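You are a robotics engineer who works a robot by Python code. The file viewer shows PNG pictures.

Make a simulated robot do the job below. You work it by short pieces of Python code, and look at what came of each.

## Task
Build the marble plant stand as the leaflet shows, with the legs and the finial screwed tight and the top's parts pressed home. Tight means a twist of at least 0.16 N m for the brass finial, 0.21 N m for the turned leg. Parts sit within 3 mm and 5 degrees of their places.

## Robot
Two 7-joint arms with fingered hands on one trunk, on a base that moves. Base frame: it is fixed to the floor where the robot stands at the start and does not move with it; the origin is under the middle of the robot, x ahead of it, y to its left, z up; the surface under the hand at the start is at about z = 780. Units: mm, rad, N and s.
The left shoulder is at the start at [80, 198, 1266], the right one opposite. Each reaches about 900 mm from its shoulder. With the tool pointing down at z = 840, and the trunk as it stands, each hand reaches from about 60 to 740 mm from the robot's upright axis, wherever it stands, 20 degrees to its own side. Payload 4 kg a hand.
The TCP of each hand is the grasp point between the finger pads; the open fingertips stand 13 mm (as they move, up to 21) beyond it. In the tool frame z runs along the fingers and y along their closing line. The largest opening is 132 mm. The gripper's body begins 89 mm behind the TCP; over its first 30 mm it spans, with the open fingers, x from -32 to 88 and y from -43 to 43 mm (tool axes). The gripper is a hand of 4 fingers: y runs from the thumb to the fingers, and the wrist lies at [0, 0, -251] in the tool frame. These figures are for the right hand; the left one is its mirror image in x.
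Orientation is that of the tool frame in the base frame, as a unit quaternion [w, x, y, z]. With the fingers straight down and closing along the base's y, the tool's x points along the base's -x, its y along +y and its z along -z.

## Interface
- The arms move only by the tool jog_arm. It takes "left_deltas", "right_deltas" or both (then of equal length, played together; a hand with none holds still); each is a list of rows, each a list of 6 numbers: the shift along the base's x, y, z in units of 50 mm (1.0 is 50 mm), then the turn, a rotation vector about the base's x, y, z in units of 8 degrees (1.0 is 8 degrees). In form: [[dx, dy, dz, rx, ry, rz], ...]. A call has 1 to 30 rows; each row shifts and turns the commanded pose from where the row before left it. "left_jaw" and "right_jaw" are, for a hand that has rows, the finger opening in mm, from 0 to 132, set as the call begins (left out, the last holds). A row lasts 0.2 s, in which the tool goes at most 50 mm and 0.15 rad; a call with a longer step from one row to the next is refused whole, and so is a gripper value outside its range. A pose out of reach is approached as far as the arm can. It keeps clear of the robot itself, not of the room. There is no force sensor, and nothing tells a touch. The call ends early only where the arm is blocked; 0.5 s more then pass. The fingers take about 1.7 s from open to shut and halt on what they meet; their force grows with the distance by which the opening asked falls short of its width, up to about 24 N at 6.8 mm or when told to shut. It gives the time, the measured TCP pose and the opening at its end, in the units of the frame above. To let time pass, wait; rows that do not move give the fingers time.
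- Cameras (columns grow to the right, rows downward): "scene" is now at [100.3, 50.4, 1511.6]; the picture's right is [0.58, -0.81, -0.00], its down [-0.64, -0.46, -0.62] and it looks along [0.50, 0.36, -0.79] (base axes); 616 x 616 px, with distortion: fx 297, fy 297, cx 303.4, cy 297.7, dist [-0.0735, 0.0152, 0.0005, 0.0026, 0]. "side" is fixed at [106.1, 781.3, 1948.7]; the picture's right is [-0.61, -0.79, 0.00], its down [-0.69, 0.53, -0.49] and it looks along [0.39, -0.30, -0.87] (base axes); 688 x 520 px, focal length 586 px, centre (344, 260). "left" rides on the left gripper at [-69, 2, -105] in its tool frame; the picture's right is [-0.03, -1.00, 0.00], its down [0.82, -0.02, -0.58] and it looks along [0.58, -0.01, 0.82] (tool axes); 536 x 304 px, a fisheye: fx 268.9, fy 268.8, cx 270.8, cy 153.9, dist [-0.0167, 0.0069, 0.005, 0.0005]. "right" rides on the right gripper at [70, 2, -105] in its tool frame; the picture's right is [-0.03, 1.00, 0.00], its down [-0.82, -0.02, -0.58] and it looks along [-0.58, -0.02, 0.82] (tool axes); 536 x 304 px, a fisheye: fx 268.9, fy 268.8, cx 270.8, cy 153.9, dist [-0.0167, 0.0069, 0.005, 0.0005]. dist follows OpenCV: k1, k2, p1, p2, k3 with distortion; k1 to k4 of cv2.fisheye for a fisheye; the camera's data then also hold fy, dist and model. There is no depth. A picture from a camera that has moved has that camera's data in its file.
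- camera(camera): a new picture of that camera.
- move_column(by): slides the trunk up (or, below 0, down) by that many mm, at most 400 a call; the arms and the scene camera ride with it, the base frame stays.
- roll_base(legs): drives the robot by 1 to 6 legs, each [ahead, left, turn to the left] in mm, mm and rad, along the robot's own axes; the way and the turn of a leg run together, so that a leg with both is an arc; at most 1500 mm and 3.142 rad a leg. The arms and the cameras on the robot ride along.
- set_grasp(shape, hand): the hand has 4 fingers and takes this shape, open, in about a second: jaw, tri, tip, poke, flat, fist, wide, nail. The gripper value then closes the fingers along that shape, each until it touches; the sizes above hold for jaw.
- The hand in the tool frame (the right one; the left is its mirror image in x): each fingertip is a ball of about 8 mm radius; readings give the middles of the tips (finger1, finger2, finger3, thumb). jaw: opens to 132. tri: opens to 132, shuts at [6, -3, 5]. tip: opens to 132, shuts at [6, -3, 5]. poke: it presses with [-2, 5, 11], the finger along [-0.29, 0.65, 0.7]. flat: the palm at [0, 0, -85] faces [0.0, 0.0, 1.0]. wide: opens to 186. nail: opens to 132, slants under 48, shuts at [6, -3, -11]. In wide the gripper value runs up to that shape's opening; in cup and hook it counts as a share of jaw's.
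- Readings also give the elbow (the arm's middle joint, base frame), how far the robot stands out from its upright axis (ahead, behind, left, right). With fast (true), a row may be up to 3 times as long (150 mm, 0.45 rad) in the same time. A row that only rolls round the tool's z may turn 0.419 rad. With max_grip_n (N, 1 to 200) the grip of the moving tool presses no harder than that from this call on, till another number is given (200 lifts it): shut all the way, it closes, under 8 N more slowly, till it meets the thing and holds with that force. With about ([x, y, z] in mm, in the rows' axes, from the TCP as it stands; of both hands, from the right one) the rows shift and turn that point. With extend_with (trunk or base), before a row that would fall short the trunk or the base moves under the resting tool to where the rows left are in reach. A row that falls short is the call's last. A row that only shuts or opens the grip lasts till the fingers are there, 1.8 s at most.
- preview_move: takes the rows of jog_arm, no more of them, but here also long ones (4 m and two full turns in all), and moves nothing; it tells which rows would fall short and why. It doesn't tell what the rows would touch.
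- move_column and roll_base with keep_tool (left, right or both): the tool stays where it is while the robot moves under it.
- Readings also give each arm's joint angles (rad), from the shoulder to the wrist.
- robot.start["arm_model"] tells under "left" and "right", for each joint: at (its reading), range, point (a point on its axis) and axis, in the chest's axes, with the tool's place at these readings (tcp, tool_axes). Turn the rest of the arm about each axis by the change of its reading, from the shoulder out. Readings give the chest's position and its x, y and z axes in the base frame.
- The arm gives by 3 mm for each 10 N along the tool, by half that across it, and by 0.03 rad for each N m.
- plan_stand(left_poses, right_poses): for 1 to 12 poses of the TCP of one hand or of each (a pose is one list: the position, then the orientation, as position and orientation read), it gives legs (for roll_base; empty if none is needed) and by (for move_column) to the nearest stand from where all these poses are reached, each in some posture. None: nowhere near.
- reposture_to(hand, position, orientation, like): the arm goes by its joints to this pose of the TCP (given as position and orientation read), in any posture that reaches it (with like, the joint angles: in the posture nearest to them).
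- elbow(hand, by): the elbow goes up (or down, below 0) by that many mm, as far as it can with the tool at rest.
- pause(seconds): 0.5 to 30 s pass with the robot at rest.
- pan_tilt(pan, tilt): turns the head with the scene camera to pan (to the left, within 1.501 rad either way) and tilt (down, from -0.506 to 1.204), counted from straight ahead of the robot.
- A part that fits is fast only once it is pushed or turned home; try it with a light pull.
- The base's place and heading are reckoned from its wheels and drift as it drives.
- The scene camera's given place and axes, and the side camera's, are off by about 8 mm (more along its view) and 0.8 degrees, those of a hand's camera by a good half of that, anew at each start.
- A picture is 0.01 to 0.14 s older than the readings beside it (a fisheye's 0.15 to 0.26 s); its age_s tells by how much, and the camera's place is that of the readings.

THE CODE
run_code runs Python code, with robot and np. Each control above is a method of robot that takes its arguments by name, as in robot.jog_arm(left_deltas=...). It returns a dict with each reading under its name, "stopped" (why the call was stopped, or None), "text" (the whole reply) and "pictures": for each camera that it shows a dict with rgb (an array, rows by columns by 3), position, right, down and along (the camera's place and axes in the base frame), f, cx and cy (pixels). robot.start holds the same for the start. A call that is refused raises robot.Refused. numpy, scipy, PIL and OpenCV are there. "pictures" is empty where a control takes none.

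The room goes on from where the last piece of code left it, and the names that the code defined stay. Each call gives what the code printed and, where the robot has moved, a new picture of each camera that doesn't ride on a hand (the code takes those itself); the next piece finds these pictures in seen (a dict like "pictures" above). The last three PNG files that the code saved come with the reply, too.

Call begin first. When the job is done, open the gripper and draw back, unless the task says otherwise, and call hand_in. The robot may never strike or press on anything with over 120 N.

Request:
begin()

```text
The code runs in /workdir/runs/start0.
time_s: 0.0
left_position: [406.4, 489.0, 986.1]
left_orientation: [-0.001, 0.0, 1.0, 0.0]
left_width: 131.9
left_shape: jaw
left_fingertips: [[-18.5, 73.2, 4.6], [18.2, 73.8, 4.4], [18.2, -73.6, 5.5], [-17.9, -74.0, 5.1]]
left_joint angles: [0.733, -0.127, 1.653, 0.538, 1.847, 2.862, 2.684]
left_elbow: [191.2, 297.1, 1126.3]
right_position: [602.8, 98.2, 1074.0]
right_orientation: [0.001, 0.0, 1.0, 0.0]
right_width: 132.0
right_shape: jaw
right_fingertips: [[17.1, 73.9, 5.5], [-18.1, 73.8, 5.0], [-17.2, -74.5, 5.1], [18.1, -74.1, 5.2]]
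right_joint angles: [-0.515, 1.014, 0.567, 0.482, 1.841, 2.866, 0.785]
right_elbow: [349.9, -45.0, 1216.4]
trunk travel left (down, up): [-675.0, 165.0]
robot x, y, heading: [-1.9, 0.5, 0.002]
stands out: [663.0, 275.0, 573.0, 288.0]
chest position: [3.5, 2.3, 1265.1]
chest axes: [[1.0, 0.0, -0.0027], [0.0, 1.0, -0.0017], [0.0027, 0.0017, 1.0]]
head pan, tilt: [0.625, 0.904]
at 0 s; pictures: scene, side
```

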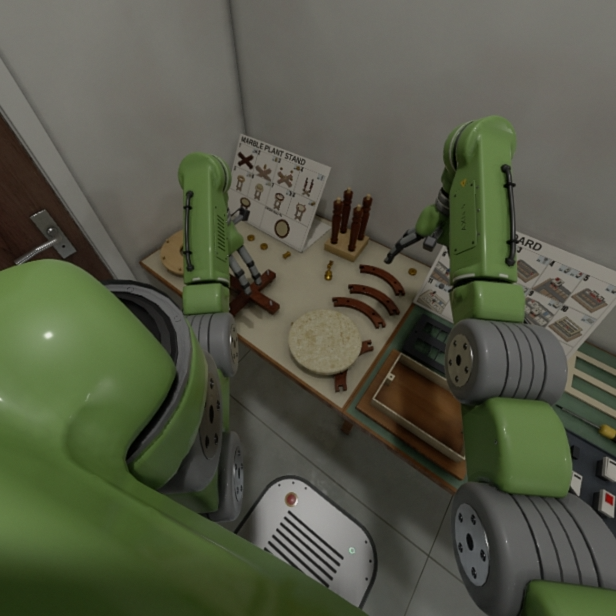

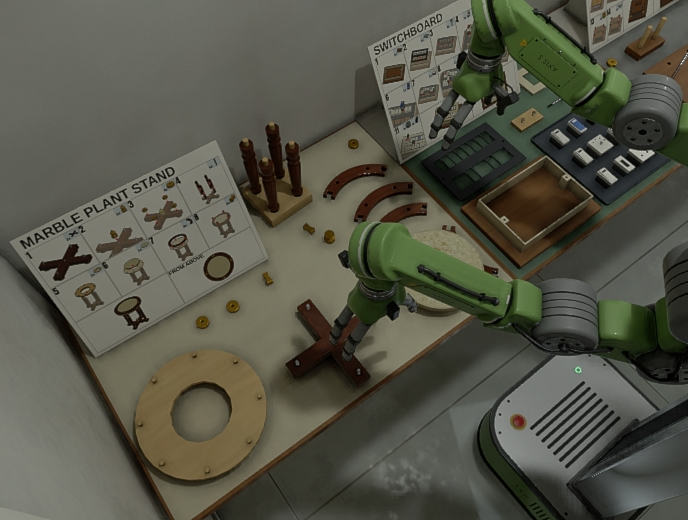

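```python
import numpy as np, cv2, os, json
from PIL import Image
print(robot.start.keys())
print(robot.start["arm_model"])
print({k:{kk:vv for kk,vv in v.items() if kk!='rgb'} for k,v in robot.start['pictures'].items()})
def save(name, rgb, s=1, box=None):
    im = Image.fromarray(rgb.astype(np.uint8))
    if box: im = im.crop(box)
    im = im.resize((int(im.width*s), int(im.height*s)), Image.LANCZOS)
    im.save(name)
L = robot.camera(camera='left'); R = robot.camera(camera='right')
print(L.keys()); print(L['text'])
print({k:{kk:vv for kk,vv in v.items() if kk!='rgb'} for k,v in L['pictures'].items()})
save('l.png', L['pictures']['left']['rgb'], 2)
save('r.png', R['pictures']['right']['rgb'], 2)
save('leaf.png', robot.start['pictures']['side']['rgb'], 4, (0,130,290,370))
```

```text
dict_keys(['stopped', 'text', 'time_s', 'left_position', 'left_orientation', 'left_width', 'left_shape', 'left_fingertips', 'left_joint angles', 'left_elbow', 'right_position', 'right_orientation', 'right_width', 'right_shape', 'right_fingertips', 'right_joint angles', 'right_elbow', 'trunk travel left (down, up)', 'robot x, y, heading', 'stands out', 'chest position', 'chest axes', 'head pan, tilt', 'pictures', 'arm_model'])
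{'left': {'at': [0.73251, -0.12758, 1.65283, 0.53721, 1.84603, 2.86164, 2.68397], 'range': [[-1.8675, 1.8675], [-1.15192, 2.16421], [-0.45379, 1.65806], [0.03491, 2.56563], [-2.86234, 2.86234], [-2.86234, 2.86234], [-3.00197, 3.00197]], 'point': [[76.3, 195.2, 100.7], [76.6, 195.3, 0.7], [61.2, 181.3, -166.0], [187.0, 294.6, -137.1], [263.7, 363.5, -122.4], [399.4, 485.6, -23.9], [399.7, 485.8, -93.9]], 'axis': [[-0.0027, -0.0017, 1.0], [0.6687, -0.7435, 0.0005], [0.6687, -0.7435, 0.0005], [0.6687, -0.7435, 0.0005], [-0.6542, -0.5887, -0.4748], [-0.779, -0.3838, 0.4958], [-0.0043, -0.0025, 1.0]], 'slides': [False, False, False, False, False, False, False], 'tcp': [400.5, 486.2, -275.3], 'tool_axes': [[-1.0, 0.0, -0.0043], [0.0, 1.0, 0.0025], [0.0043, 0.0025, -1.0]]}, 'right': {'at': [-0.51505, 1.01369, 0.56758, 0.48241, 1.84097, 2.86618, 0.7854], 'range': [[-1.8675, 1.8675], [-1.15192, 2.16421], [-0.45379, 1.65806], [0.03491, 2.56563], [-2.86234, 2.86234], [-2.86234, 2.86234], [-3.00197, 3.00197]], 'point': [[76.3, -199.9, 100.1], [76.6, -199.7, 0.0], [200.9, -129.3, -88.3], [346.6, -46.9, -50.0], [436.3, 3.9, -35.2], [595.1, 93.7, 63.6], [595.4, 93.9, -6.4]], 'axis': [[0.0027, 0.0017, -1.0], [0.4926, -0.8702, -0.0002], [0.4926, -0.8702, -0.0002], [0.4926, -0.8702, -0.0002], [0.7653, 0.4331, 0.4761], [0.6146, 0.6137, -0.4957], [0.0045, 0.0028, -1.0]], 'slides': [False, False, False, False, False, False, False], 'tcp': [596.2, 94.4, -187.8], 'tool_axes': [[-1.0, 0.0, -0.0045], [0.0, 1.0, 0.0027], [0.0045, 0.0028, -1.0]]}}
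{'scene': {'position': array([ 100.3,   50.4, 1511.6]), 'right': array([ 5.845e-01, -8.114e-01, -2.000e-04]), 'down': array([-0.6396, -0.4606, -0.6155]), 'along': array([ 0.4993,  0.3598, -0.7881]), 'f': 297.0, 'cx': 303.4, 'cy': 297.7, 'fy': 297.0, 'dist': array([-0.0735,  0.0152,  0.0005,  0.0026,  0.    ]), 'model': 'radial', 'age_s': 0.031}, 'right': {'position': array([ 531.6,   98.7, 1178.6]), 'right': array([ 2.580e-02,  9.997e-01, -6.000e-04]), 'down': array([ 0.8166, -0.0207,  0.5767]), 'along': array([ 0.5765, -0.0154, -0.8169]), 'f': 268.9, 'cx': 270.8, 'cy': 153.9, 'fy': 268.8, 'dist': array([-0.0167,  0.0069,  0.005 ,  0.0005]), 'model': 'fisheye', 'age_s': 0.232}, 'left': {'position': array([ 475.7,  490.4, 1091.2]), 'right': array([ 0.0247, -0.9997,  0.0014]), 'down': array([-0.8163, -0.0194,  0.5774]), 'along': array([-0.5772, -0.0155, -0.8164]), 'f': 268.9, 'cx': 270.8, 'cy': 153.9, 'fy': 268.8, 'dist': array([-0.0167,  0.0069,  0.005 ,  0.0005]), 'model': 'fisheye', 'age_s': 0.21}, 'side': {'position': array([ 106.1,  781.3, 1948.7]), 'right': array([-0.6068, -0.7949,  0.    ]), 'down': array([-0.6934,  0.5293, -0.489 ]), 'along': array([ 0.3887, -0.2967, -0.8723]), 'f': 585.6, 'cx': 344.0, 'cy': 260.0, 'age_s': 0.028}}
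dict_keys(['stopped', 'text', 'taken', 'pictures'])
taken
{'left': {'position': array([ 475.7,  490.4, 1091.2]), 'right': array([ 0.0247, -0.9997,  0.0014]), 'down': array([-0.8163, -0.0194,  0.5774]), 'along': array([-0.5772, -0.0155, -0.8164]), 'f': 268.9, 'cx': 270.8, 'cy': 153.9, 'fy': 268.8, 'dist': array([-0.0167,  0.0069,  0.005 ,  0.0005]), 'model': 'fisheye', 'age_s': 0.21}}
at 0 s; pictures: l.png, r.png, leaf.png
```

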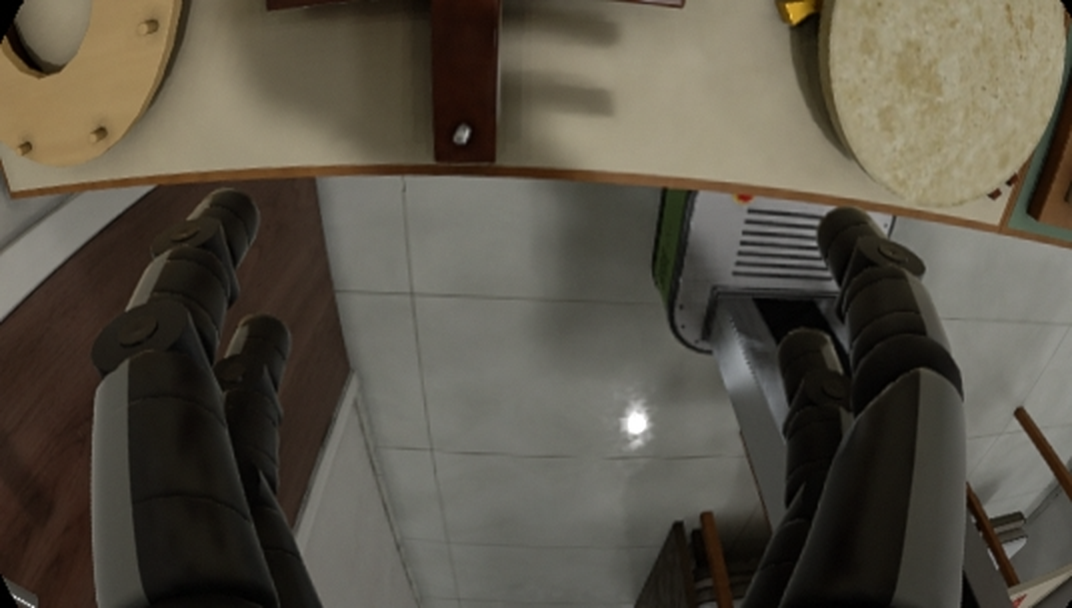

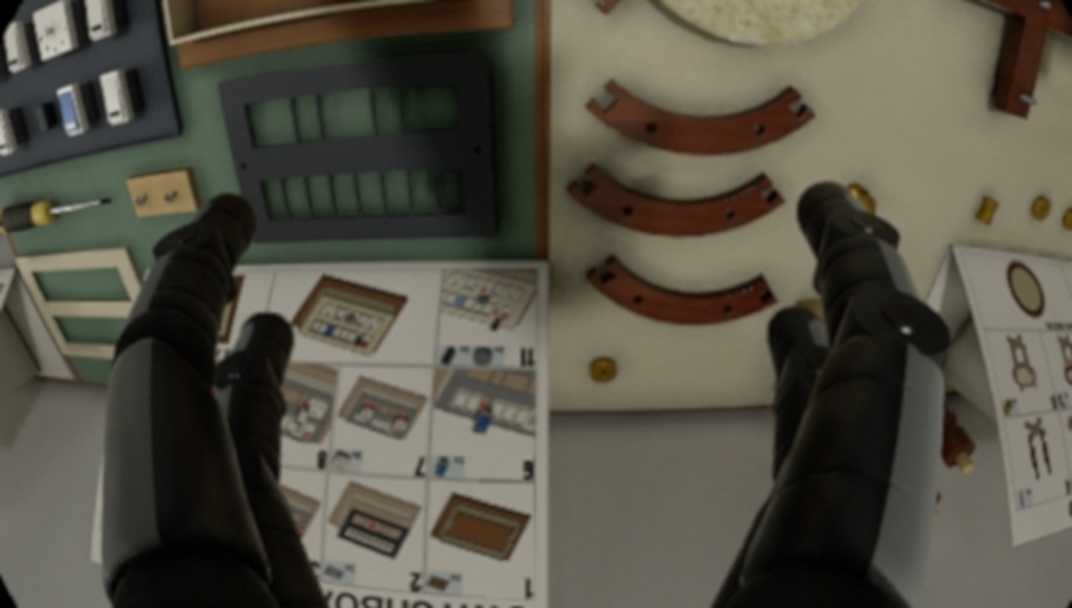

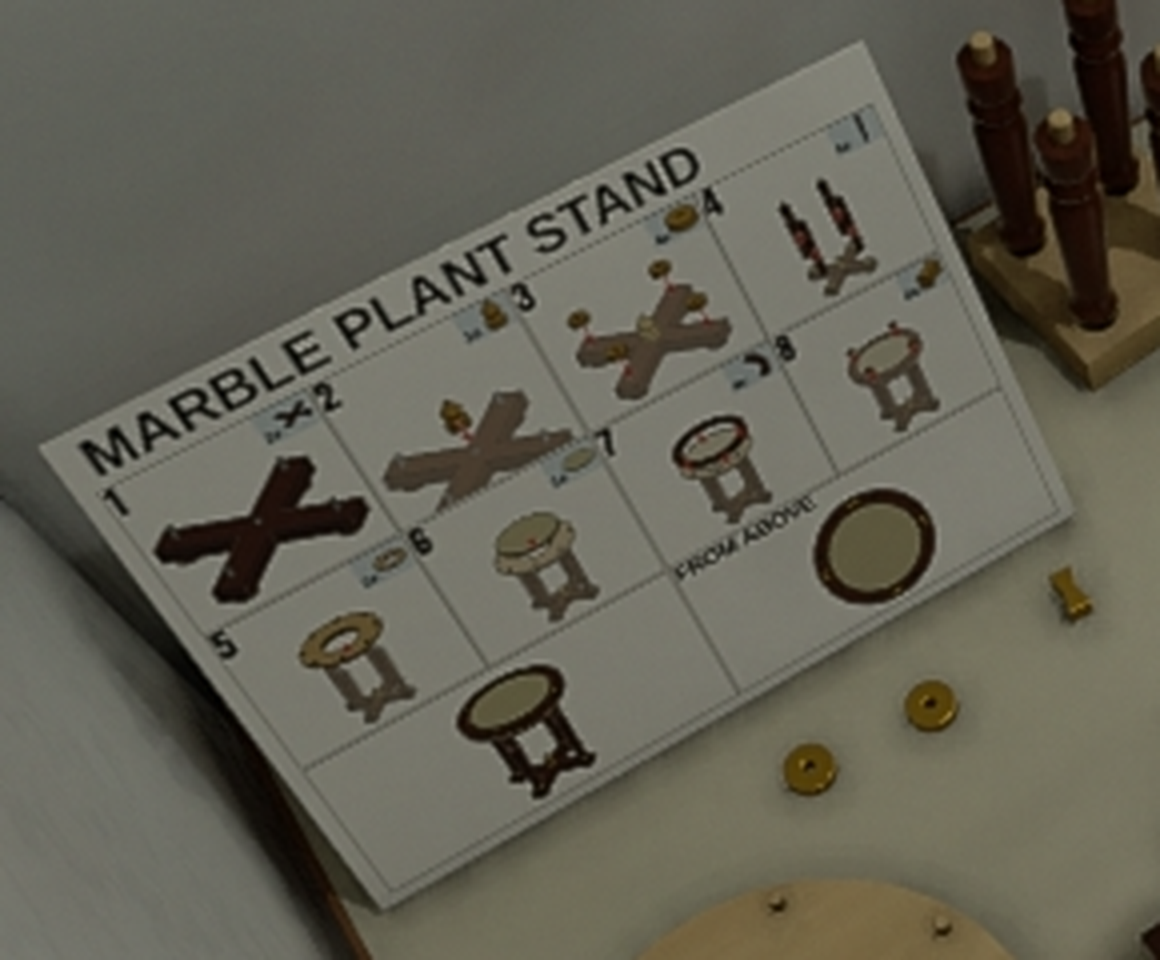

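```python
import time
from scipy.spatial.transform import Rotation as Rot
np.set_printoptions(precision=2, suppress=True, linewidth=150)
def cam_axes(c):
    return np.array([c['right'],c['down'],c['along']],float).T
def ray(c,u,v):
    f=c['f']; fy=c.get('fy',f)
    K=np.array([[f,0,c['cx']],[0,fy,c['cy']],[0,0,1.]])
    m=c.get('model')
    p=np.array([[[u,v]]],float)
    if m=='fisheye':
        xd=(u-c['cx'])/f; yd=(v-c['cy'])/fy; td=np.hypot(xd,yd); th=td; k=c['dist']
        for i in range(20):
            th=td/(1+k[0]*th**2+k[1]*th**4+k[2]*th**6+k[3]*th**8)
        d=np.array([np.sin(th)*xd/max(td,1e-9),np.sin(th)*yd/max(td,1e-9),np.cos(th)])
    elif m=='radial':
        q=cv2.undistortPointsIter(p,K,np.array(c['dist'],float),None,None,(3,50,1e-8))[0,0]; d=np.array([q[0],q[1],1])
    else:
        d=np.array([(u-c['cx'])/f,(v-c['cy'])/fy,1])
    d=cam_axes(c)@d
    return d/np.linalg.norm(d)
def proj(c,P):
    P=np.asarray(P,float); sh=P.shape[:-1]
    q=(P.reshape(-1,3)-c['position'])@cam_axes(c)
    f=c['f']; fy=c.get('fy',f); m=c.get('model')
    if m=='fisheye':
        r=np.hypot(q[:,0],q[:,1]); th=np.arctan2(r,q[:,2]); k=c['dist']
        td=th*(1+k[0]*th**2+k[1]*th**4+k[2]*th**6+k[3]*th**8)
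        x=q[:,0]*td/np.maximum(r,1e-9); y=q[:,1]*td/np.maximum(r,1e-9)
    else:
        x=q[:,0]/q[:,2]; y=q[:,1]/q[:,2]
        if m=='radial':
            k1,k2,p1,p2,k3=c['dist']; r2=x*x+y*y; s=1+k1*r2+k2*r2**2+k3*r2**3
            x,y=x*s+2*p1*x*y+p2*(r2+2*x*x), y*s+p1*(r2+2*y*y)+2*p2*x*y
    return np.stack([x*f+c['cx'],y*fy+c['cy']],-1).reshape(sh+(2,))
def hit(c,u,v,z):
    d=ray(c,u,v); p=np.array(c['position'],float)
    return p+d*(z-p[2])/d[2]
def tri(obs):
    A=np.zeros((3,3)); b=np.zeros(3)
    for c,u,v in obs:
        d=ray(c,u,v); M=np.eye(3)-np.outer(d,d); A+=M; b+=M@c['position']
    P=np.linalg.solve(A,b)
    return P,[float(np.linalg.norm(np.cross(P-c['position'],ray(c,u,v)))) for c,u,v in obs]
def ortho(c,x0,x1,y0,y1,z,s=2):
    # picture as seen from above: up = +x, left = +y
    xs=x1-(np.arange(int((x1-x0)*s))+.5)/s; ys=y1-(np.arange(int((y1-y0)*s))+.5)/s
    X,Y=np.meshgrid(xs,ys,indexing='ij')
    uv=proj(c,np.stack([X,Y,np.full_like(X,z)],-1)).astype(np.float32)
    return cv2.remap(np.ascontiguousarray(c['rgb']),uv[...,0],uv[...,1],cv2.INTER_CUBIC)
def grid(im,x0,x1,y0,y1,s,step=50):
    im=im.copy()
    for x in range(int(np.ceil(x0/step))*step,int(x1)+1,step):
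        r=int((x1-x)*s); cv2.line(im,(0,r),(12,r),(0,255,255),1); cv2.putText(im,str(x),(14,r+4),0,0.4,(0,255,255),1)
        for y in range(int(np.ceil(y0/step))*step,int(y1)+1,step):
            cv2.drawMarker(im,(int((y1-y)*s),r),(0,255,255),cv2.MARKER_CROSS,5,1)
    for y in range(int(np.ceil(y0/step))*step,int(y1)+1,step):
        cc=int((y1-y)*s); cv2.line(im,(cc,0),(cc,12),(0,255,255),1); cv2.putText(im,str(y),(cc-12,24),0,0.4,(0,255,255),1)
    return im
def gam(im,g=0.7):
    return (255*(im/255.)**g).astype(np.uint8)
def osave(name,c,x0,x1,y0,y1,z,s=2,step=50,g=0.75):
    Image.fromarray(grid(gam(ortho(c,x0,x1,y0,y1,z,s),g),x0,x1,y0,y1,s,step)).save(name)
S0=robot.start['pictures']
osave('a.png',S0['side'],250,850,0,950,780,1.3)
osave('b.png',S0['scene'],250,850,0,950,780,1.3)
```

```text
at 0 s; pictures: a.png, b.png
```

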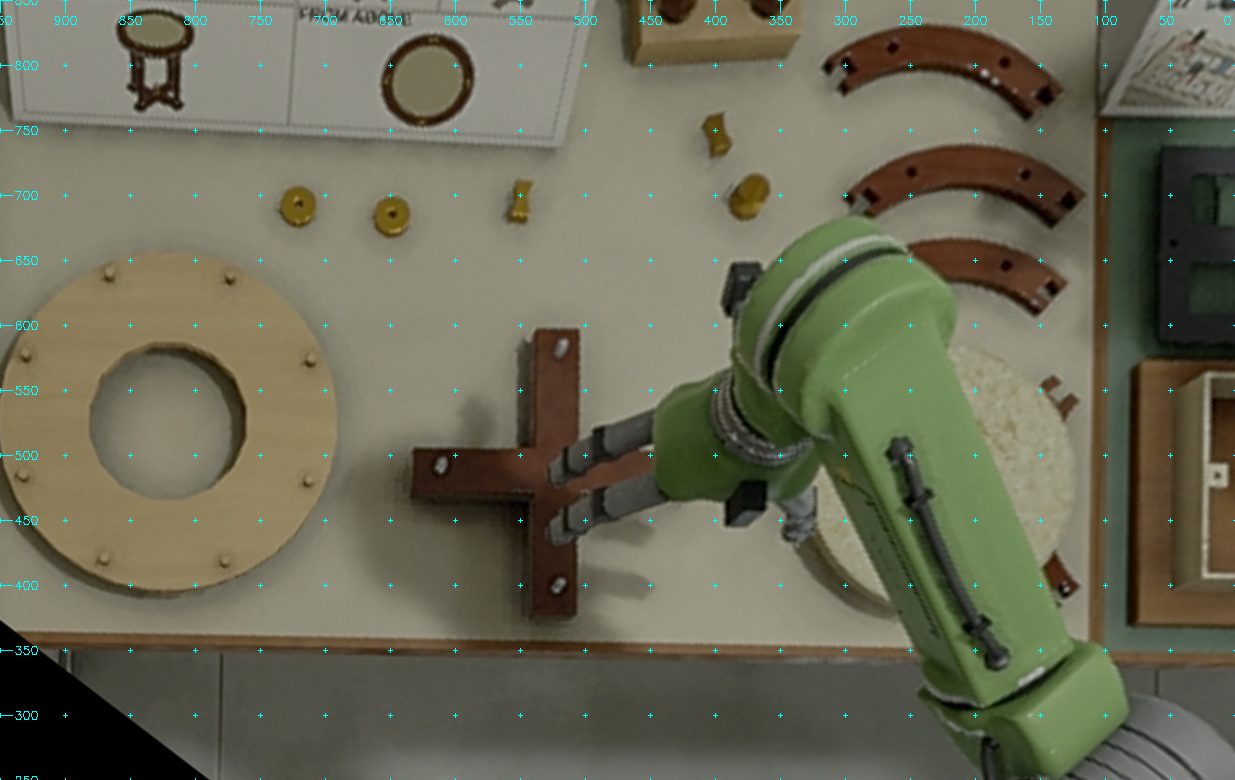

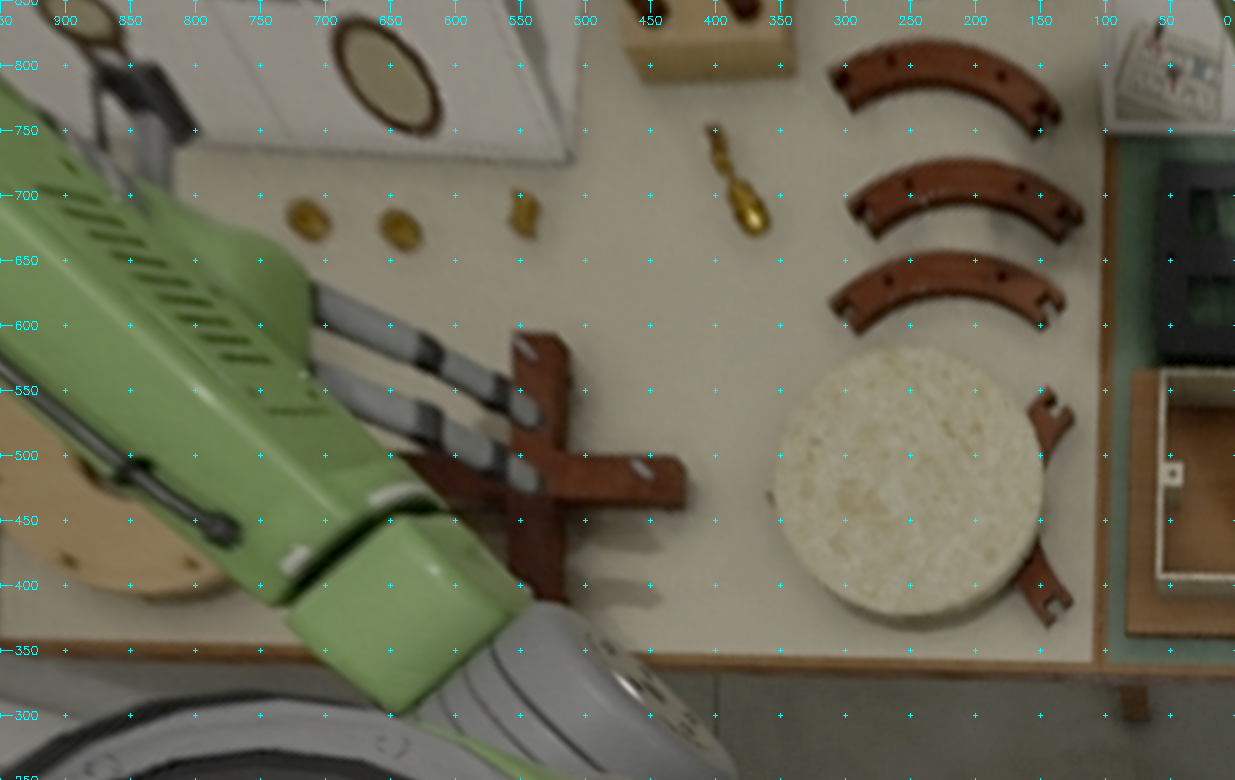

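```python
ST={'r':robot.start}
def q2R(q): return Rot.from_quat([q[1],q[2],q[3],q[0]]).as_matrix()
def R2q(R):
    q=Rot.from_matrix(R).as_quat(); return [float(q[3]),float(q[0]),float(q[1]),float(q[2])]
def Rz(d): return Rot.from_euler('z',d,degrees=True).as_matrix()
def Rx(d): return Rot.from_euler('x',d,degrees=True).as_matrix()
def Ry(d): return Rot.from_euler('y',d,degrees=True).as_matrix()
RD=np.diag([-1.,1,-1])
def down(yaw=0): return Rz(yaw)@RD
def pose(h):
    r=ST['r']; return np.array(r[h+'_position'],float), q2R(r[h+'_orientation'])
def yawof(R): return float(np.degrees(np.arctan2(-R[0,1],R[1,1])))
def upd(r):
    if 'left_position' in r: ST['r']=r
    if r.get('stopped'): print('STOPPED:',r['stopped'])
    return r
def show(h=None):
    r=ST['r']
    for k in ([h] if h else ['left','right']):
        p,R=pose(k); print(k,p,'yaw %.1f'%yawof(R),'z',np.round(R[:,2],3).tolist(),'w',r[k+'_width'],r[k+'_shape'],'q',np.round(r[k+'_joint angles'],2).tolist())
    if not h: print('base',r['robot x, y, heading'],'chest',r['chest position'],'t',r['time_s'],'out',r['stands out'])
CMD={h:pose(h) for h in ['left','right']}
def sync(h=None):
    for k in ([h] if h else ['left','right']): CMD[k]=pose(k)
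def mkrows(dp,rv,step=40,astep=0.13,n=None):
    if n is None: n=max(1,int(np.ceil(max(np.linalg.norm(dp)/step,np.linalg.norm(rv)/astep)-1e-6)))
    return [list(map(float,np.r_[np.array(dp)/n/50,np.array(rv)/n/np.radians(8)]))]*n
def jog(h,rows,jaw=None,**kw):
    r=None
    for i in range(0,len(rows),30):
        a={h+'_deltas':rows[i:i+30]}
        if jaw is not None: a[h+'_jaw']=float(jaw)
        r=upd(robot.jog_arm(**a,**kw))
        if r.get('stopped'):
            sync(h); return r
        p,R=CMD[h]
        for w in rows[i:i+30]:
            p=p+np.array(w[:3])*50; R=Rot.from_rotvec(np.array(w[3:])*np.radians(8)).as_matrix()@R
        CMD[h]=(p,R)
    return r
def rel(h,dp=(0,0,0),dyaw=0,jaw=None,step=40,astep=0.13,**kw):
    dp=np.array(dp,float)
    if np.linalg.norm(dp)==0 and dyaw!=0 and abs(CMD[h][1][2,2])>0.9999 and astep==0.13: astep=0.14
    return jog(h,mkrows(dp,np.array([0,0,np.radians(dyaw)]),step,astep),jaw,**kw)
def go(h,p=None,R=None,jaw=None,step=40,astep=0.13,**kw):
    p0,R0=CMD[h]
    dp=np.zeros(3) if p is None else np.array(p,float)-p0
    rv=np.zeros(3) if R is None else Rot.from_matrix(R@R0.T).as_rotvec()
    return jog(h,mkrows(dp,rv,step,astep),jaw,**kw)
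def err(h):
    p,R=pose(h); p0,R0=CMD[h]
    return np.r_[p-p0,np.degrees(Rot.from_matrix(R@R0.T).as_rotvec())]
def snap(cn):
    c=robot.camera(camera=cn)['pictures'][cn]
    if cn in('left','right'):
        c['tp'],c['tR']=pose(cn); c['tips']=np.array(ST['r'][cn+'_fingertips']); c['hand']=cn
    return c
r=go('left',[406,489,1080]); print(r['text']); print(err('left'))
r=rel('left',[0,-240,0],dyaw=-150); print(err('left'))
r=go('right',[420,-150,1080]); print(err('right'))
show()
```

```text
time_s: 0.7
left_position: [406.8, 489.9, 989.8]
left_orientation: [-0.001, 0.0, 1.0, 0.0]
left_width: 131.9
left_shape: jaw
left_fingertips: [[-18.5, 73.2, 4.6], [18.2, 73.8, 4.4], [18.2, -73.6, 5.5], [-17.9, -74.0, 5.1]]
left_joint angles: [0.731, -0.115, 1.669, 0.51, 1.836, 2.873, 2.676]
left_elbow: [190.4, 297.8, 1130.0]
left hand out of reach, approached as far as the arm can: row 1 (row 1: joint 3, 6 at its end (1 is at the shoulder); short by 27.0 mm and 0.0 rad)
right_position: [602.9, 98.5, 1074.0]
right_orientation: [0.0, 0.0, 1.0, -0.001]
right_width: 132.0
right_shape: jaw
right_fingertips: [[17.1, 73.9, 5.5], [-18.1, 73.8, 5.0], [-17.2, -74.5, 5.1], [18.1, -74.1, 5.2]]
right_joint angles: [-0.515, 1.019, 0.562, 0.482, 1.841, 2.866, 0.787]
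right_elbow: [347.5, -43.9, 1215.4]
left joints allow a turn about the tool's z of: [5.585, -0.175]
trunk travel left (down, up): [-675.0, 165.0]
robot x, y, heading: [-1.9, 0.5, 0.002]
stands out: [663.0, 275.0, 573.0, 288.0]
chest position: [3.5, 2.3, 1265.1]
chest axes: [[1.0, 0.0, -0.0027], [0.0, 1.0, -0.0017], [0.0027, 0.0017, 1.0]]
head pan, tilt: [0.625, 0.904]
[  0.8   0.9 -90.2   0.    0.    0. ]
[  1.1  238.5  -90.9   -0.37  -0.42 148.39]
[106.   144.4   -2.8    0.    -0.23   0.  ]
left [407.6 489.1 989.4] yaw -1.5 z [0.002, 0.002, -1.0] w 131.9 jaw q [0.73, -0.13, 1.66, 0.53, 1.85, 2.86, 2.66]
right [ 526.    -5.6 1077.2] yaw -0.0 z [0.006, 0.0, -1.0] w 132.0 jaw q [-0.41, 0.36, 1.66, 0.05, 1.83, 2.88, 0.66]
base [-1.9, 0.5, 0.002] chest [3.6, 2.3, 1265.1] t 2.8 out [585.0, 275.0, 572.0, 285.0]
at 3 s; pictures: scene, side
```

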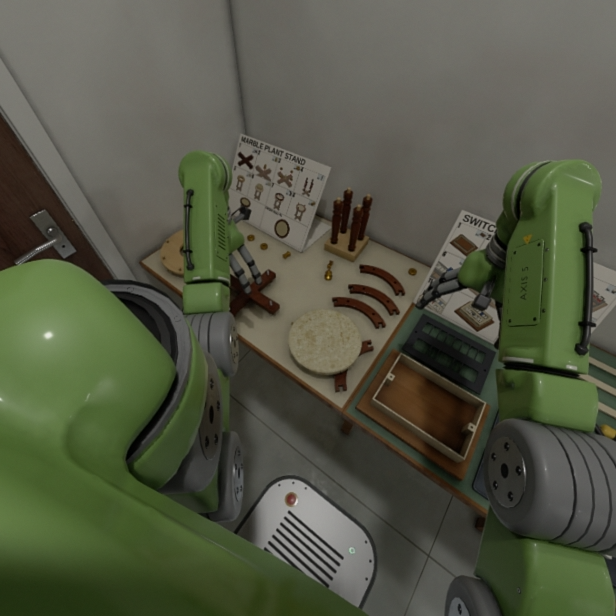

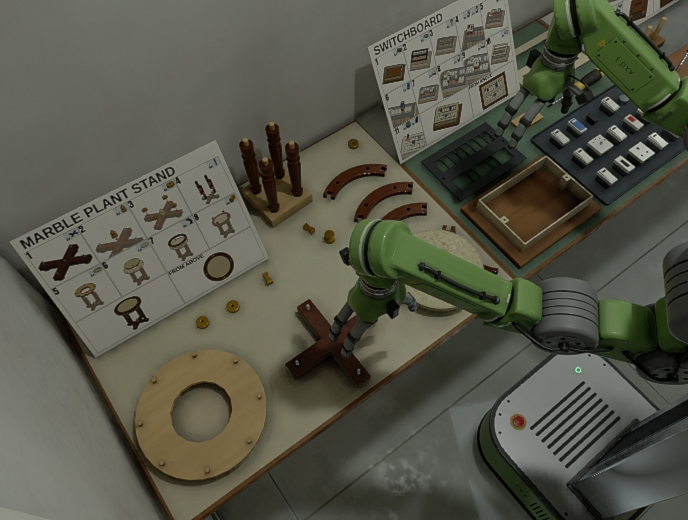

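```python
AM=robot.start['arm_model']
def fk(h,q,full=False):
    m=AM[h]; R=np.eye(3); t=np.zeros(3); pts=[]; axs=[]
    for i in range(7):
        a=np.array(m['axis'][i]); a=a/np.linalg.norm(a); p=np.array(m['point'][i])
        pts.append(R@p+t); axs.append(R@a)
        Ri=Rot.from_rotvec(a*(q[i]-m['at'][i])).as_matrix()
        t=t+R@(p-Ri@p); R=R@Ri
    P=R@np.array(m['tcp'])+t; RR=R@np.array(m['tool_axes']).T
    return (P,RR,np.array(pts),np.array(axs)) if full else (P,RR)
def chest():
    r=ST['r']; return np.array(r['chest position']), np.array(r['chest axes']).T
for h in ['left','right']:
    P,RR=fk(h,ST['r'][h+'_joint angles']); c,C=chest(); print(C@P+c,pose(h)[0], Rot.from_matrix(C@RR@pose(h)[1].T).as_rotvec())
from scipy.optimize import least_squares
def ik(h,P,R,q0):
    rg=np.array(AM[h]['range']); lo=rg[:,0]+0.01; hi=rg[:,1]-0.01
    def f(q):
        p,r=fk(h,q); return np.r_[p-P,300*Rot.from_matrix(r@R.T).as_rotvec()]
    def J(q):
        p,r,pts,axs=fk(h,q,True); return np.vstack([np.cross(axs,p-pts).T,300*axs.T])
    s=least_squares(f,np.clip(q0,lo+1e-3,hi-1e-3),J,bounds=(lo,hi),max_nfev=40)
    return s.x,np.linalg.norm(s.fun)
t0=time.time()
print('rows: TCP z relative to chest; columns: distance from shoulder')
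rs=list(range(100,801,50)); print('     ',' '.join('%4d'%x for x in rs))
for dz in range(-100,-751,-50):
    line=[]
    for rr in rs:
        best=1e9
        for q0 in ([0,0.3,1.0,0.5,1.7,2.7,0],[0,-0.3,0.6,1.2,1.0,1.8,0]):
            q,e=ik('left',np.array([76.5+rr,195,dz]),down(180),q0); best=min(best,e)
            if e<1: break
        line.append('   o' if best<1 else '   .')
    print('%5d'%dz,' '.join(line))
print(time.time()-t0)
```

```text
[405.32 486.77 991.35] [407.6 489.1 989.4] [ 0. -0. -0.]
[ 522.69   -6.69 1078.19] [ 526.    -5.6 1077.2] [ 0. -0.  0.]
rows: TCP z relative to chest; columns: distance from shoulder
       100  150  200  250  300  350  400  450  500  550  600  650  700  750  800
 -100    .    .    .    .    .    .    .    .    .    .    .    .    .    .    .
 -150    .    .    .    .    .    .    .    .    .    o    o    .    .    .    .
 -200    .    .    .    .    .    .    .    .    o    o    .    .    .    .    .
 -250    .    .    .    .    .    .    .    .    .    .    o    .    .    .    .
 -300    .    .    .    .    .    .    .    o    .    .    .    .    .    .    .
 -350    .    .    .    o    o    o    .    .    o    .    o    .    .    .    .
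 -400    o    o    o    o    o    o    o    .    o    .    .    .    .    .    .
 -450    o    o    o    o    .    .    o    o    o    o    o    .    .    .    .
 -500    o    .    o    o    o    .    .    o    o    o    .    .    .    .    .
 -550    o    .    .    o    o    o    .    o    o    .    .    .    .    .    .
 -600    o    o    o    .    o    o    o    .    o    .    .    .    .    .    .
 -650    o    o    o    o    .    o    .    .    o    .    .    .    .    .    .
 -700    .    o    o    o    o    o    o    o    .    .    .    .    .    .    .
 -750    o    o    .    o    o    o    o    .    .    .    .    .    .    .    .
33.57937526702881
at 3 s; pictures: none, as the robot has not moved
```

```python
m=AM['left']; pts=np.array(m['point']); u=np.array([0.7435,0.6687,0])
def pl(p): return complex((p-pts[1])@u,(p-pts[1])[2])
l1=pl(pts[2]); l2=pl(pts[3])-pl(pts[2]); l3=pl(pts[5])-pl(pts[3]); fa=complex(-np.array(m['axis'][4])@u,-m['axis'][4][2])
print(abs(l1),abs(l2),abs(l3))
rg=np.array(m['range']); at=m['at']
Q2,Q3,Q4=np.meshgrid(np.linspace(*rg[1],120),np.linspace(*rg[2],80),np.linspace(*rg[3],90),indexing='ij')
a1=Q2-at[1]; a2=a1+Q3-at[2]; a3=a2+Q4-at[3]
W=l1*np.exp(1j*a1)+l2*np.exp(1j*a2)+l3*np.exp(1j*a3); pit=np.degrees(np.angle(fa*np.exp(1j*a3)))
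ok=(pit<28)&(pit>-80)
Wr=W.real[ok]; Wz=W.imag[ok]-251
for dz in range(-100,-801,-25):
    s=np.abs(Wz-dz)<3
    if s.any(): print(dz,int(Wr[s].min()),int(Wr[s].max()))
```

```text
167.99409768468055 171.7450115779789 307.25409355972783
-100 576 629
-125 567 635
-150 552 639
-175 510 642
-200 480 645
-225 470 646
-250 456 646
-275 435 646
-300 418 645
-325 380 642
-350 232 639
-375 83 635
-400 76 629
-425 63 623
-450 51 616
-475 31 607
-500 9 598
-525 -26 587
-550 -86 575
-575 -110 561
-600 -144 546
-625 -189 529
-650 -263 511
-675 -296 490
-700 -289 468
-725 -278 443
-750 -262 414
-775 -244 383
-800 -222 346
at 3 s; pictures: none, as the robot has not moved
```

```python
class Short(Exception): pass
def jog(h,rows,jaw=None,**kw):
    r=None
    for i in range(0,len(rows),30):
        a={h+'_deltas':rows[i:i+30]}
        if jaw is not None: a[h+'_jaw']=float(jaw)
        r=upd(robot.jog_arm(**a,**kw))
        odd=[l for l in r['text'].split('\n') if not any(l.startswith(k) for k in ('time_s','left_','right_','trunk travel','robot x','stands out','chest ','head pan','left joints allow','right joints allow'))]
        if odd: print('NOTE:',odd)
        if r.get('stopped') or 'out of reach' in r['text']:
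            sync(h); raise Short(str(r.get('stopped'))+str(odd))
        p,R=CMD[h]
        for w in rows[i:i+30]:
            p=p+np.array(w[:3])*50; R=Rot.from_rotvec(np.array(w[3:])*np.radians(8)).as_matrix()@R
        CMD[h]=(p,R)
    return r
def column(by,**kw):
    r=upd(robot.move_column(by=float(by),**kw)); sync(); return r
def roll(legs,**kw):
    r=upd(robot.roll_base(legs=legs,**kw)); sync(); return r
r=column(140); show()
go('left',[407,489,1020],down(0)); print(err('left'))
rel('left',[0,-240,0],dyaw=-150); print(err('left'))
go('right',[500,-50,1020],down(0)); go('right',[400,-230,1020]); print(err('right'))
show()
```

```text
left [ 407.5  486.8 1129.5] yaw -1.9 z [0.002, -0.0, -1.0] w 131.9 jaw q [0.73, -0.12, 1.68, 0.51, 1.85, 2.86, 2.66]
right [ 524.4   -4.9 1215.1] yaw -0.0 z [0.004, 0.0, -1.0] w 132.0 jaw q [-0.4, 0.37, 1.67, 0.02, 1.85, 2.85, 0.69]
base [-1.9, 0.5, 0.002] chest [3.0, 1.9, 1403.2] t 4.9 out [585.0, 275.0, 572.0, 285.0]
[-1.8   1.6   1.7   0.23 -0.11  0.  ]
STOPPED: stopped in row 20 (left hand): the arm was blocked (arm near the robot's body); the commanded pose is now the measured one
NOTE: ["stopped in row 20 (left hand): the arm was blocked (arm near the robot's body); the commanded pose is now the measured one"]
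Traceback (most recent call last):
  File "code6", line 24, in <module>
    rel('left',[0,-240,0],dyaw=-150); print(err('left'))
    ~~~^^^^^^^^^^^^^^^^^^^^^^^^^^^^^
  File "code3", line 45, in rel
    return jog(h,mkrows(dp,np.array([0,0,np.radians(dyaw)]),step,astep),jaw,**kw)
  File "code6", line 12, in jog
    sync(h); raise Short(str(r.get('stopped'))+str(odd))
             ^^^^^^^^^^^^^^^^^^^^^^^^^^^^^^^^^^^^^^^^^^^
Short: stopped in row 20 (left hand): the arm was blocked (arm near the robot's body); the commanded pose is now the measured one["stopped in row 20 (left hand): the arm was blocked (arm near the robot's body); the commanded pose is now the measured one"]
at 11 s; pictures: scene, side
```

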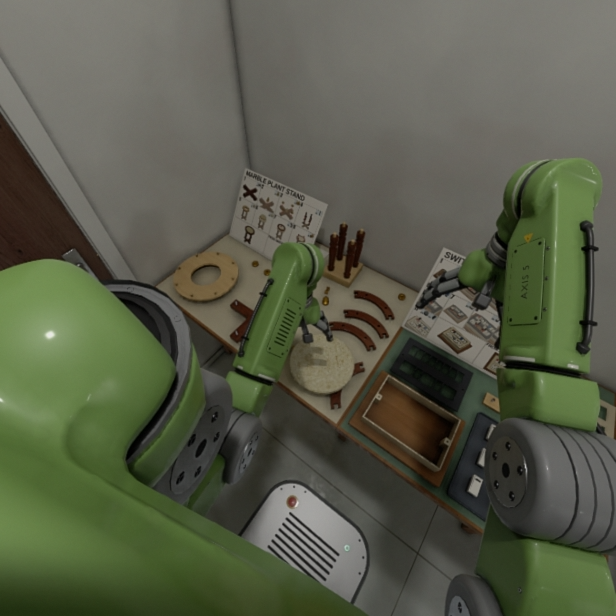

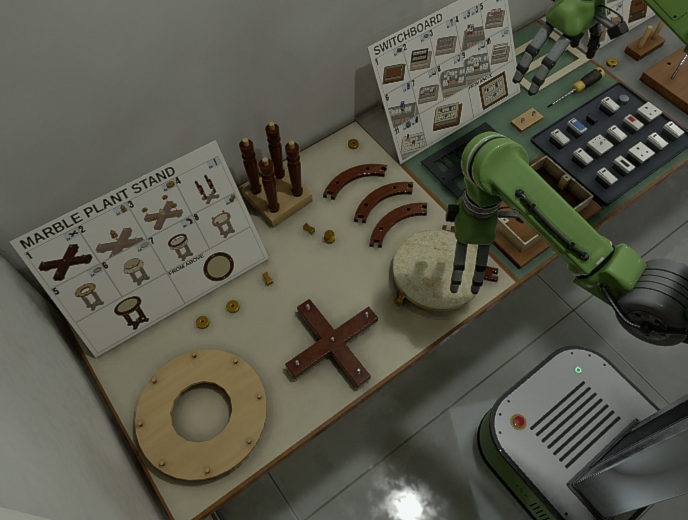

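```python
show(); print(ST['r']['left_elbow'])
REF=seen['side']
osave('a.png',REF,300,1000,50,1000,780,1.3)
go('right',[524,-5,1060],down(0)); go('right',[500,-230,1040]); print(err('right'))
show()
```

```text
left [ 406.3  281.2 1021.4] yaw -131.1 z [0.002, 0.001, -1.0] w 131.9 jaw q [0.25, -0.72, 1.55, 1.14, 2.1, 2.57, 1.14]
right [ 525.4   -5.4 1215.1] yaw 0.0 z [0.004, 0.002, -1.0] w 132.0 jaw q [-0.41, 0.37, 1.66, 0.04, 1.83, 2.88, 0.67]
base [-1.9, 0.5, 0.002] chest [2.0, 2.2, 1403.5] t 10.8 out [585.0, 275.0, 355.0, 286.0]
[118.4, 204.9, 1189.2]
[-2.4 -1.6  1.5  0.  -0.   0. ]
left [ 405.9  279.8 1022. ] yaw -131.1 z [0.003, 0.003, -1.0] w 131.9 jaw q [0.25, -0.73, 1.57, 1.13, 2.09, 2.59, 1.12]
right [ 497.6 -231.6 1041.5] yaw -0.0 z [0.0, 0.0, -1.0] w 132.0 jaw q [0.09, -0.32, 1.57, 0.68, 2.16, 2.5, 0.5]
base [-1.9, 0.5, 0.002] chest [2.5, -0.6, 1397.1] t 15.0 out [557.0, 275.0, 354.0, 316.0]
at 15 s; pictures: scene, side, a.png
```

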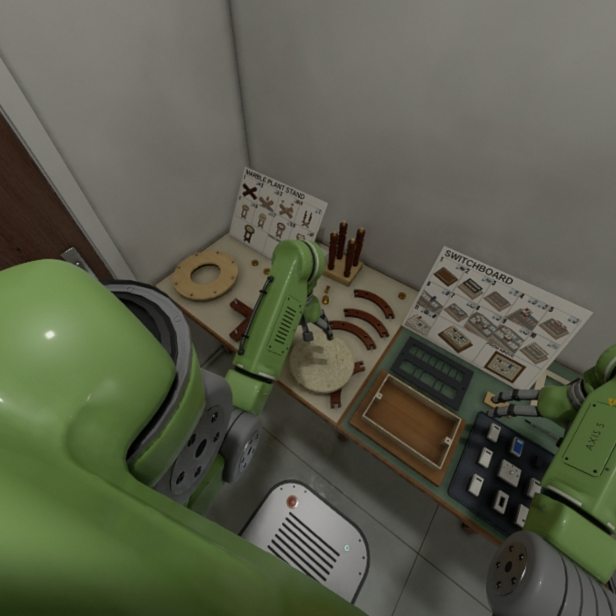

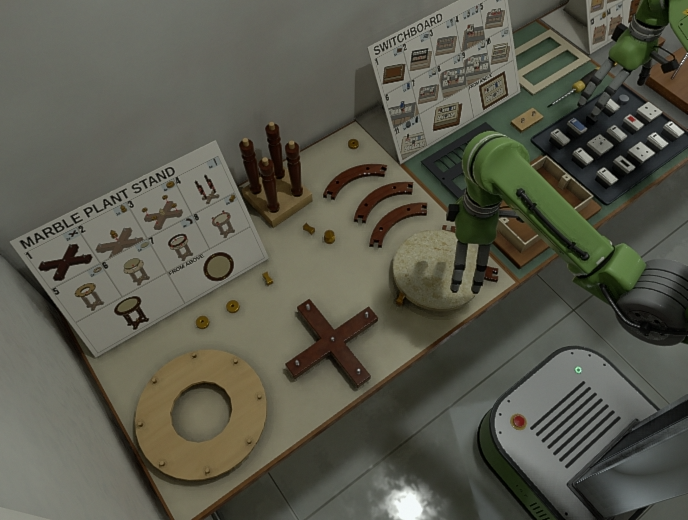

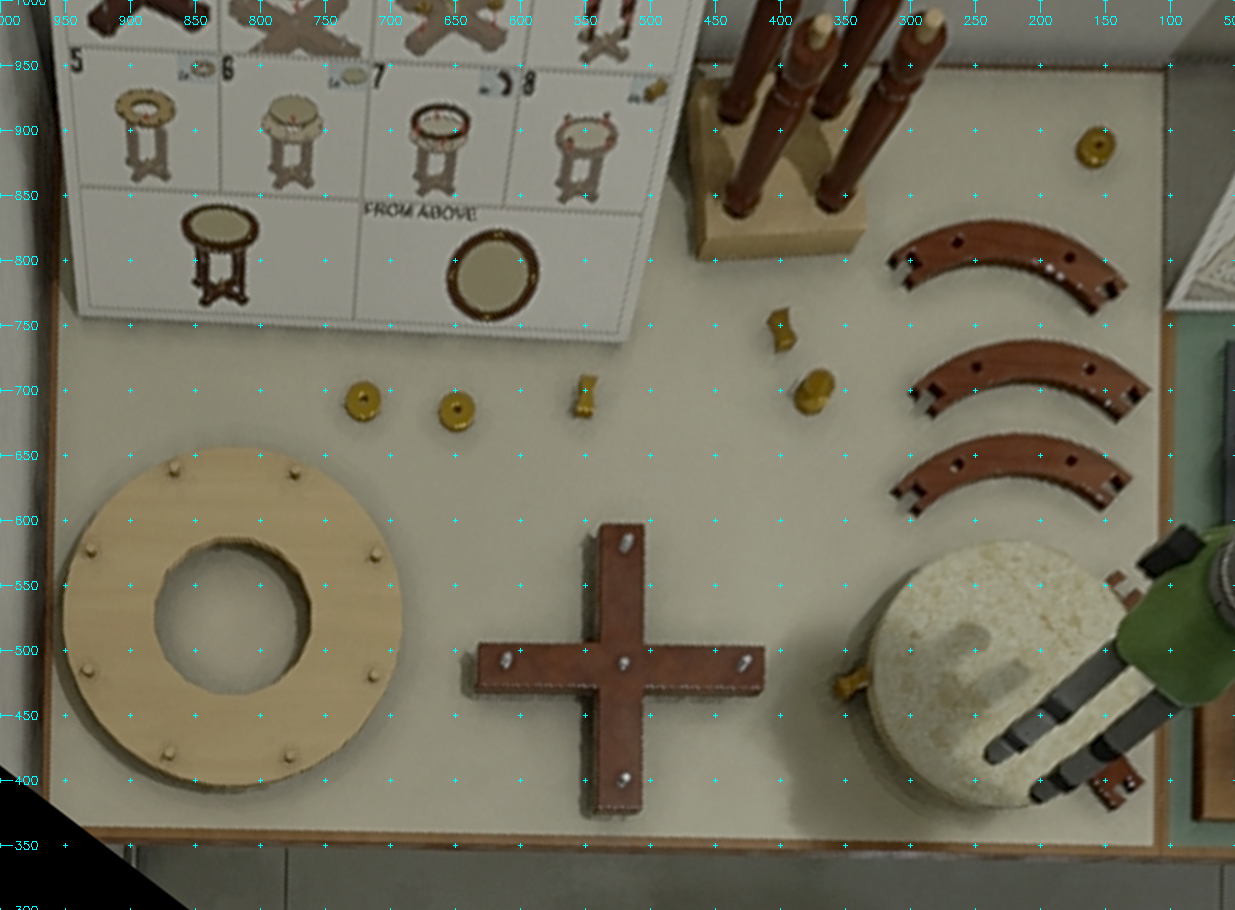

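```python
r=roll([[0,450,0]]); print(r['text'][-600:]); 
upd(robot.pan_tilt(pan=0.05,tilt=0.95)); sync(); show()
c=snap('left'); save('l.png',gam(c['rgb']),2)
c=snap('right'); save('r.png',gam(c['rgb']),2)
```

```text
_position: [499.1, 218.3, 1040.2]
right_orientation: [0.0, -0.001, 1.0, 0.001]
right_width: 132.0
right_shape: jaw
right_fingertips: [[17.1, 73.9, 5.5], [-18.1, 73.8, 5.0], [-17.2, -74.5, 5.1], [18.1, -74.1, 5.2]]
right_joint angles: [0.086, -0.316, 1.566, 0.681, 2.159, 2.498, 0.503]
right_elbow: [199.9, 246.1, 1218.0]
trunk travel left (down, up): [-807.0, 33.0]
robot x, y, heading: [2.4, 454.9, 0.002]
stands out: [557.0, 275.0, 353.0, 318.0]
chest position: [2.8, 451.1, 1397.2]
chest axes: [[1.0, 0.0015, -0.0016], [-0.0015, 1.0, 0.0015], [0.0016, -0.0015, 1.0]]
head pan, tilt: [0.625, 0.904]
left [ 406.   734.2 1022.4] yaw -131.0 z [0.004, 0.002, -1.0] w 131.9 jaw q [0.25, -0.73, 1.57, 1.13, 2.09, 2.59, 1.12]
right [ 499.4  220.3 1039.4] yaw 0.1 z [0.0, 0.0, -1.0] w 132.0 jaw q [0.09, -0.32, 1.57, 0.68, 2.16, 2.5, 0.5]
base [2.4, 455.1, 0.002] chest [4.7, 453.3, 1396.2] t 19.5 out [557.0, 275.0, 354.0, 316.0]
at 20 s; pictures: scene, side, l.png, r.png
```

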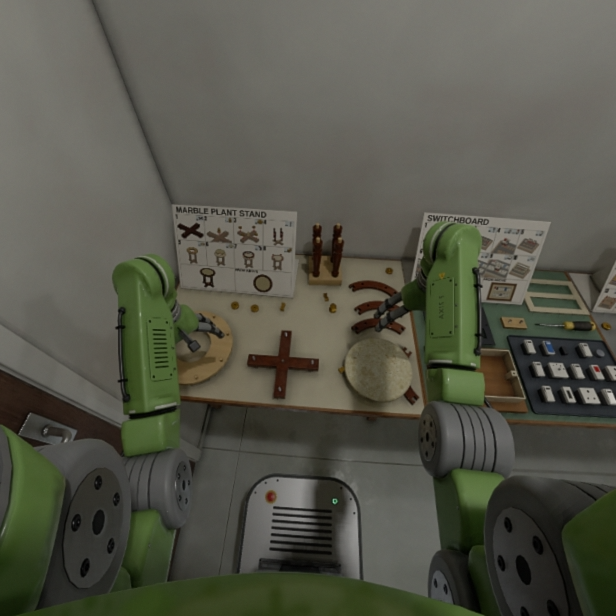

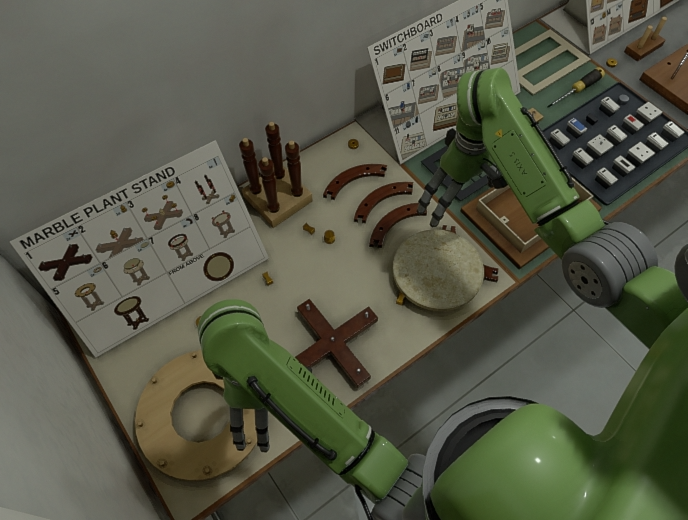

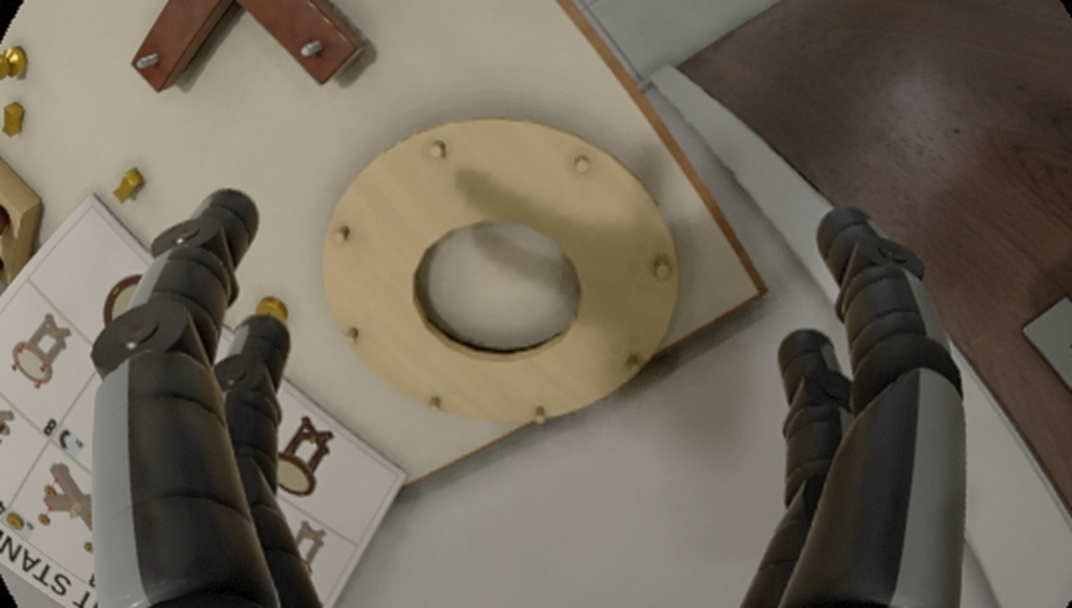

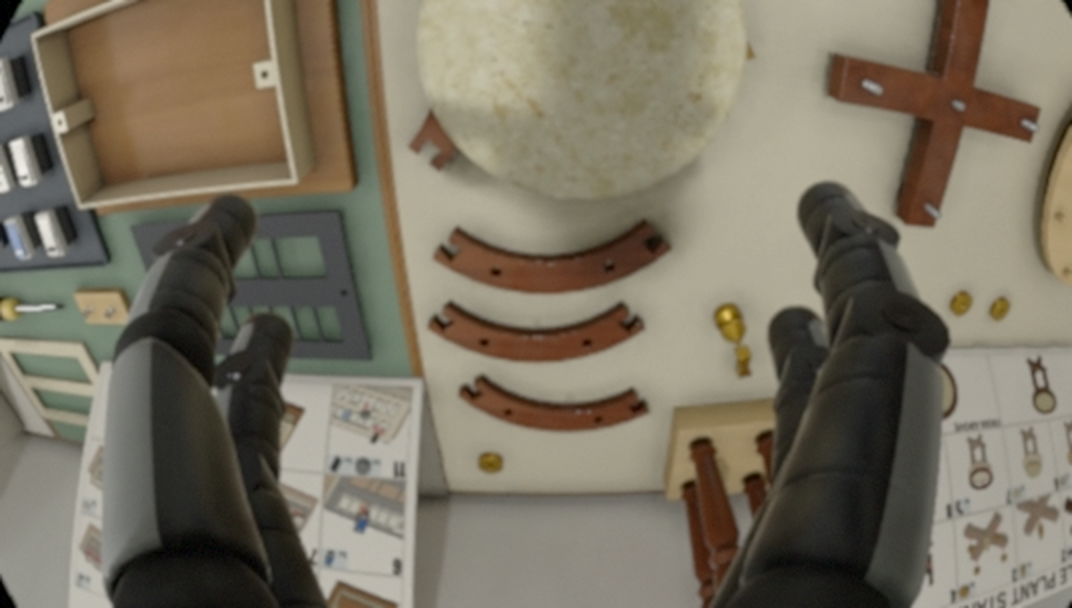

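```python
sc=seen['scene']; sd=seen['side']
for n,a,b in [('TL',(173,205),(11,242)),('TR',(297,212),(216,141)),('BR',(294,296),(269,258)),('legFL',(317,240),(265,160)),('legFR',(339,240),(291,144)),('legBL',(317,226),(245,141)),('legBR',(337,226),(272,124))]:
    print(n,*tri([(sc,*a),(sd,*b)]))
save('a.png',gam(sc['rgb']),4,(160,190,430,420))
```

```text
TL [ 901.92  930.56 1039.16] [4.508999015313054, 4.508999015313278]
TR [ 877.27  514.84 1041.91] [5.33050396651072, 5.330503966510413]
BR [725.88 521.56 793.24] [2.3405436314859203, 2.340543631485835]
legFL [815.6  446.31 986.64] [8.46748271929909, 8.467482719299195]
legFR [823.03 376.37 981.81] [7.367169883254394, 7.367169883254258]
legBL [892.29 448.15 977.27] [7.843624265746804, 7.843624265746755]
legBR [888.55 380.7  985.52] [9.627554585554421, 9.627554585554147]
at 20 s; pictures: a.png
```

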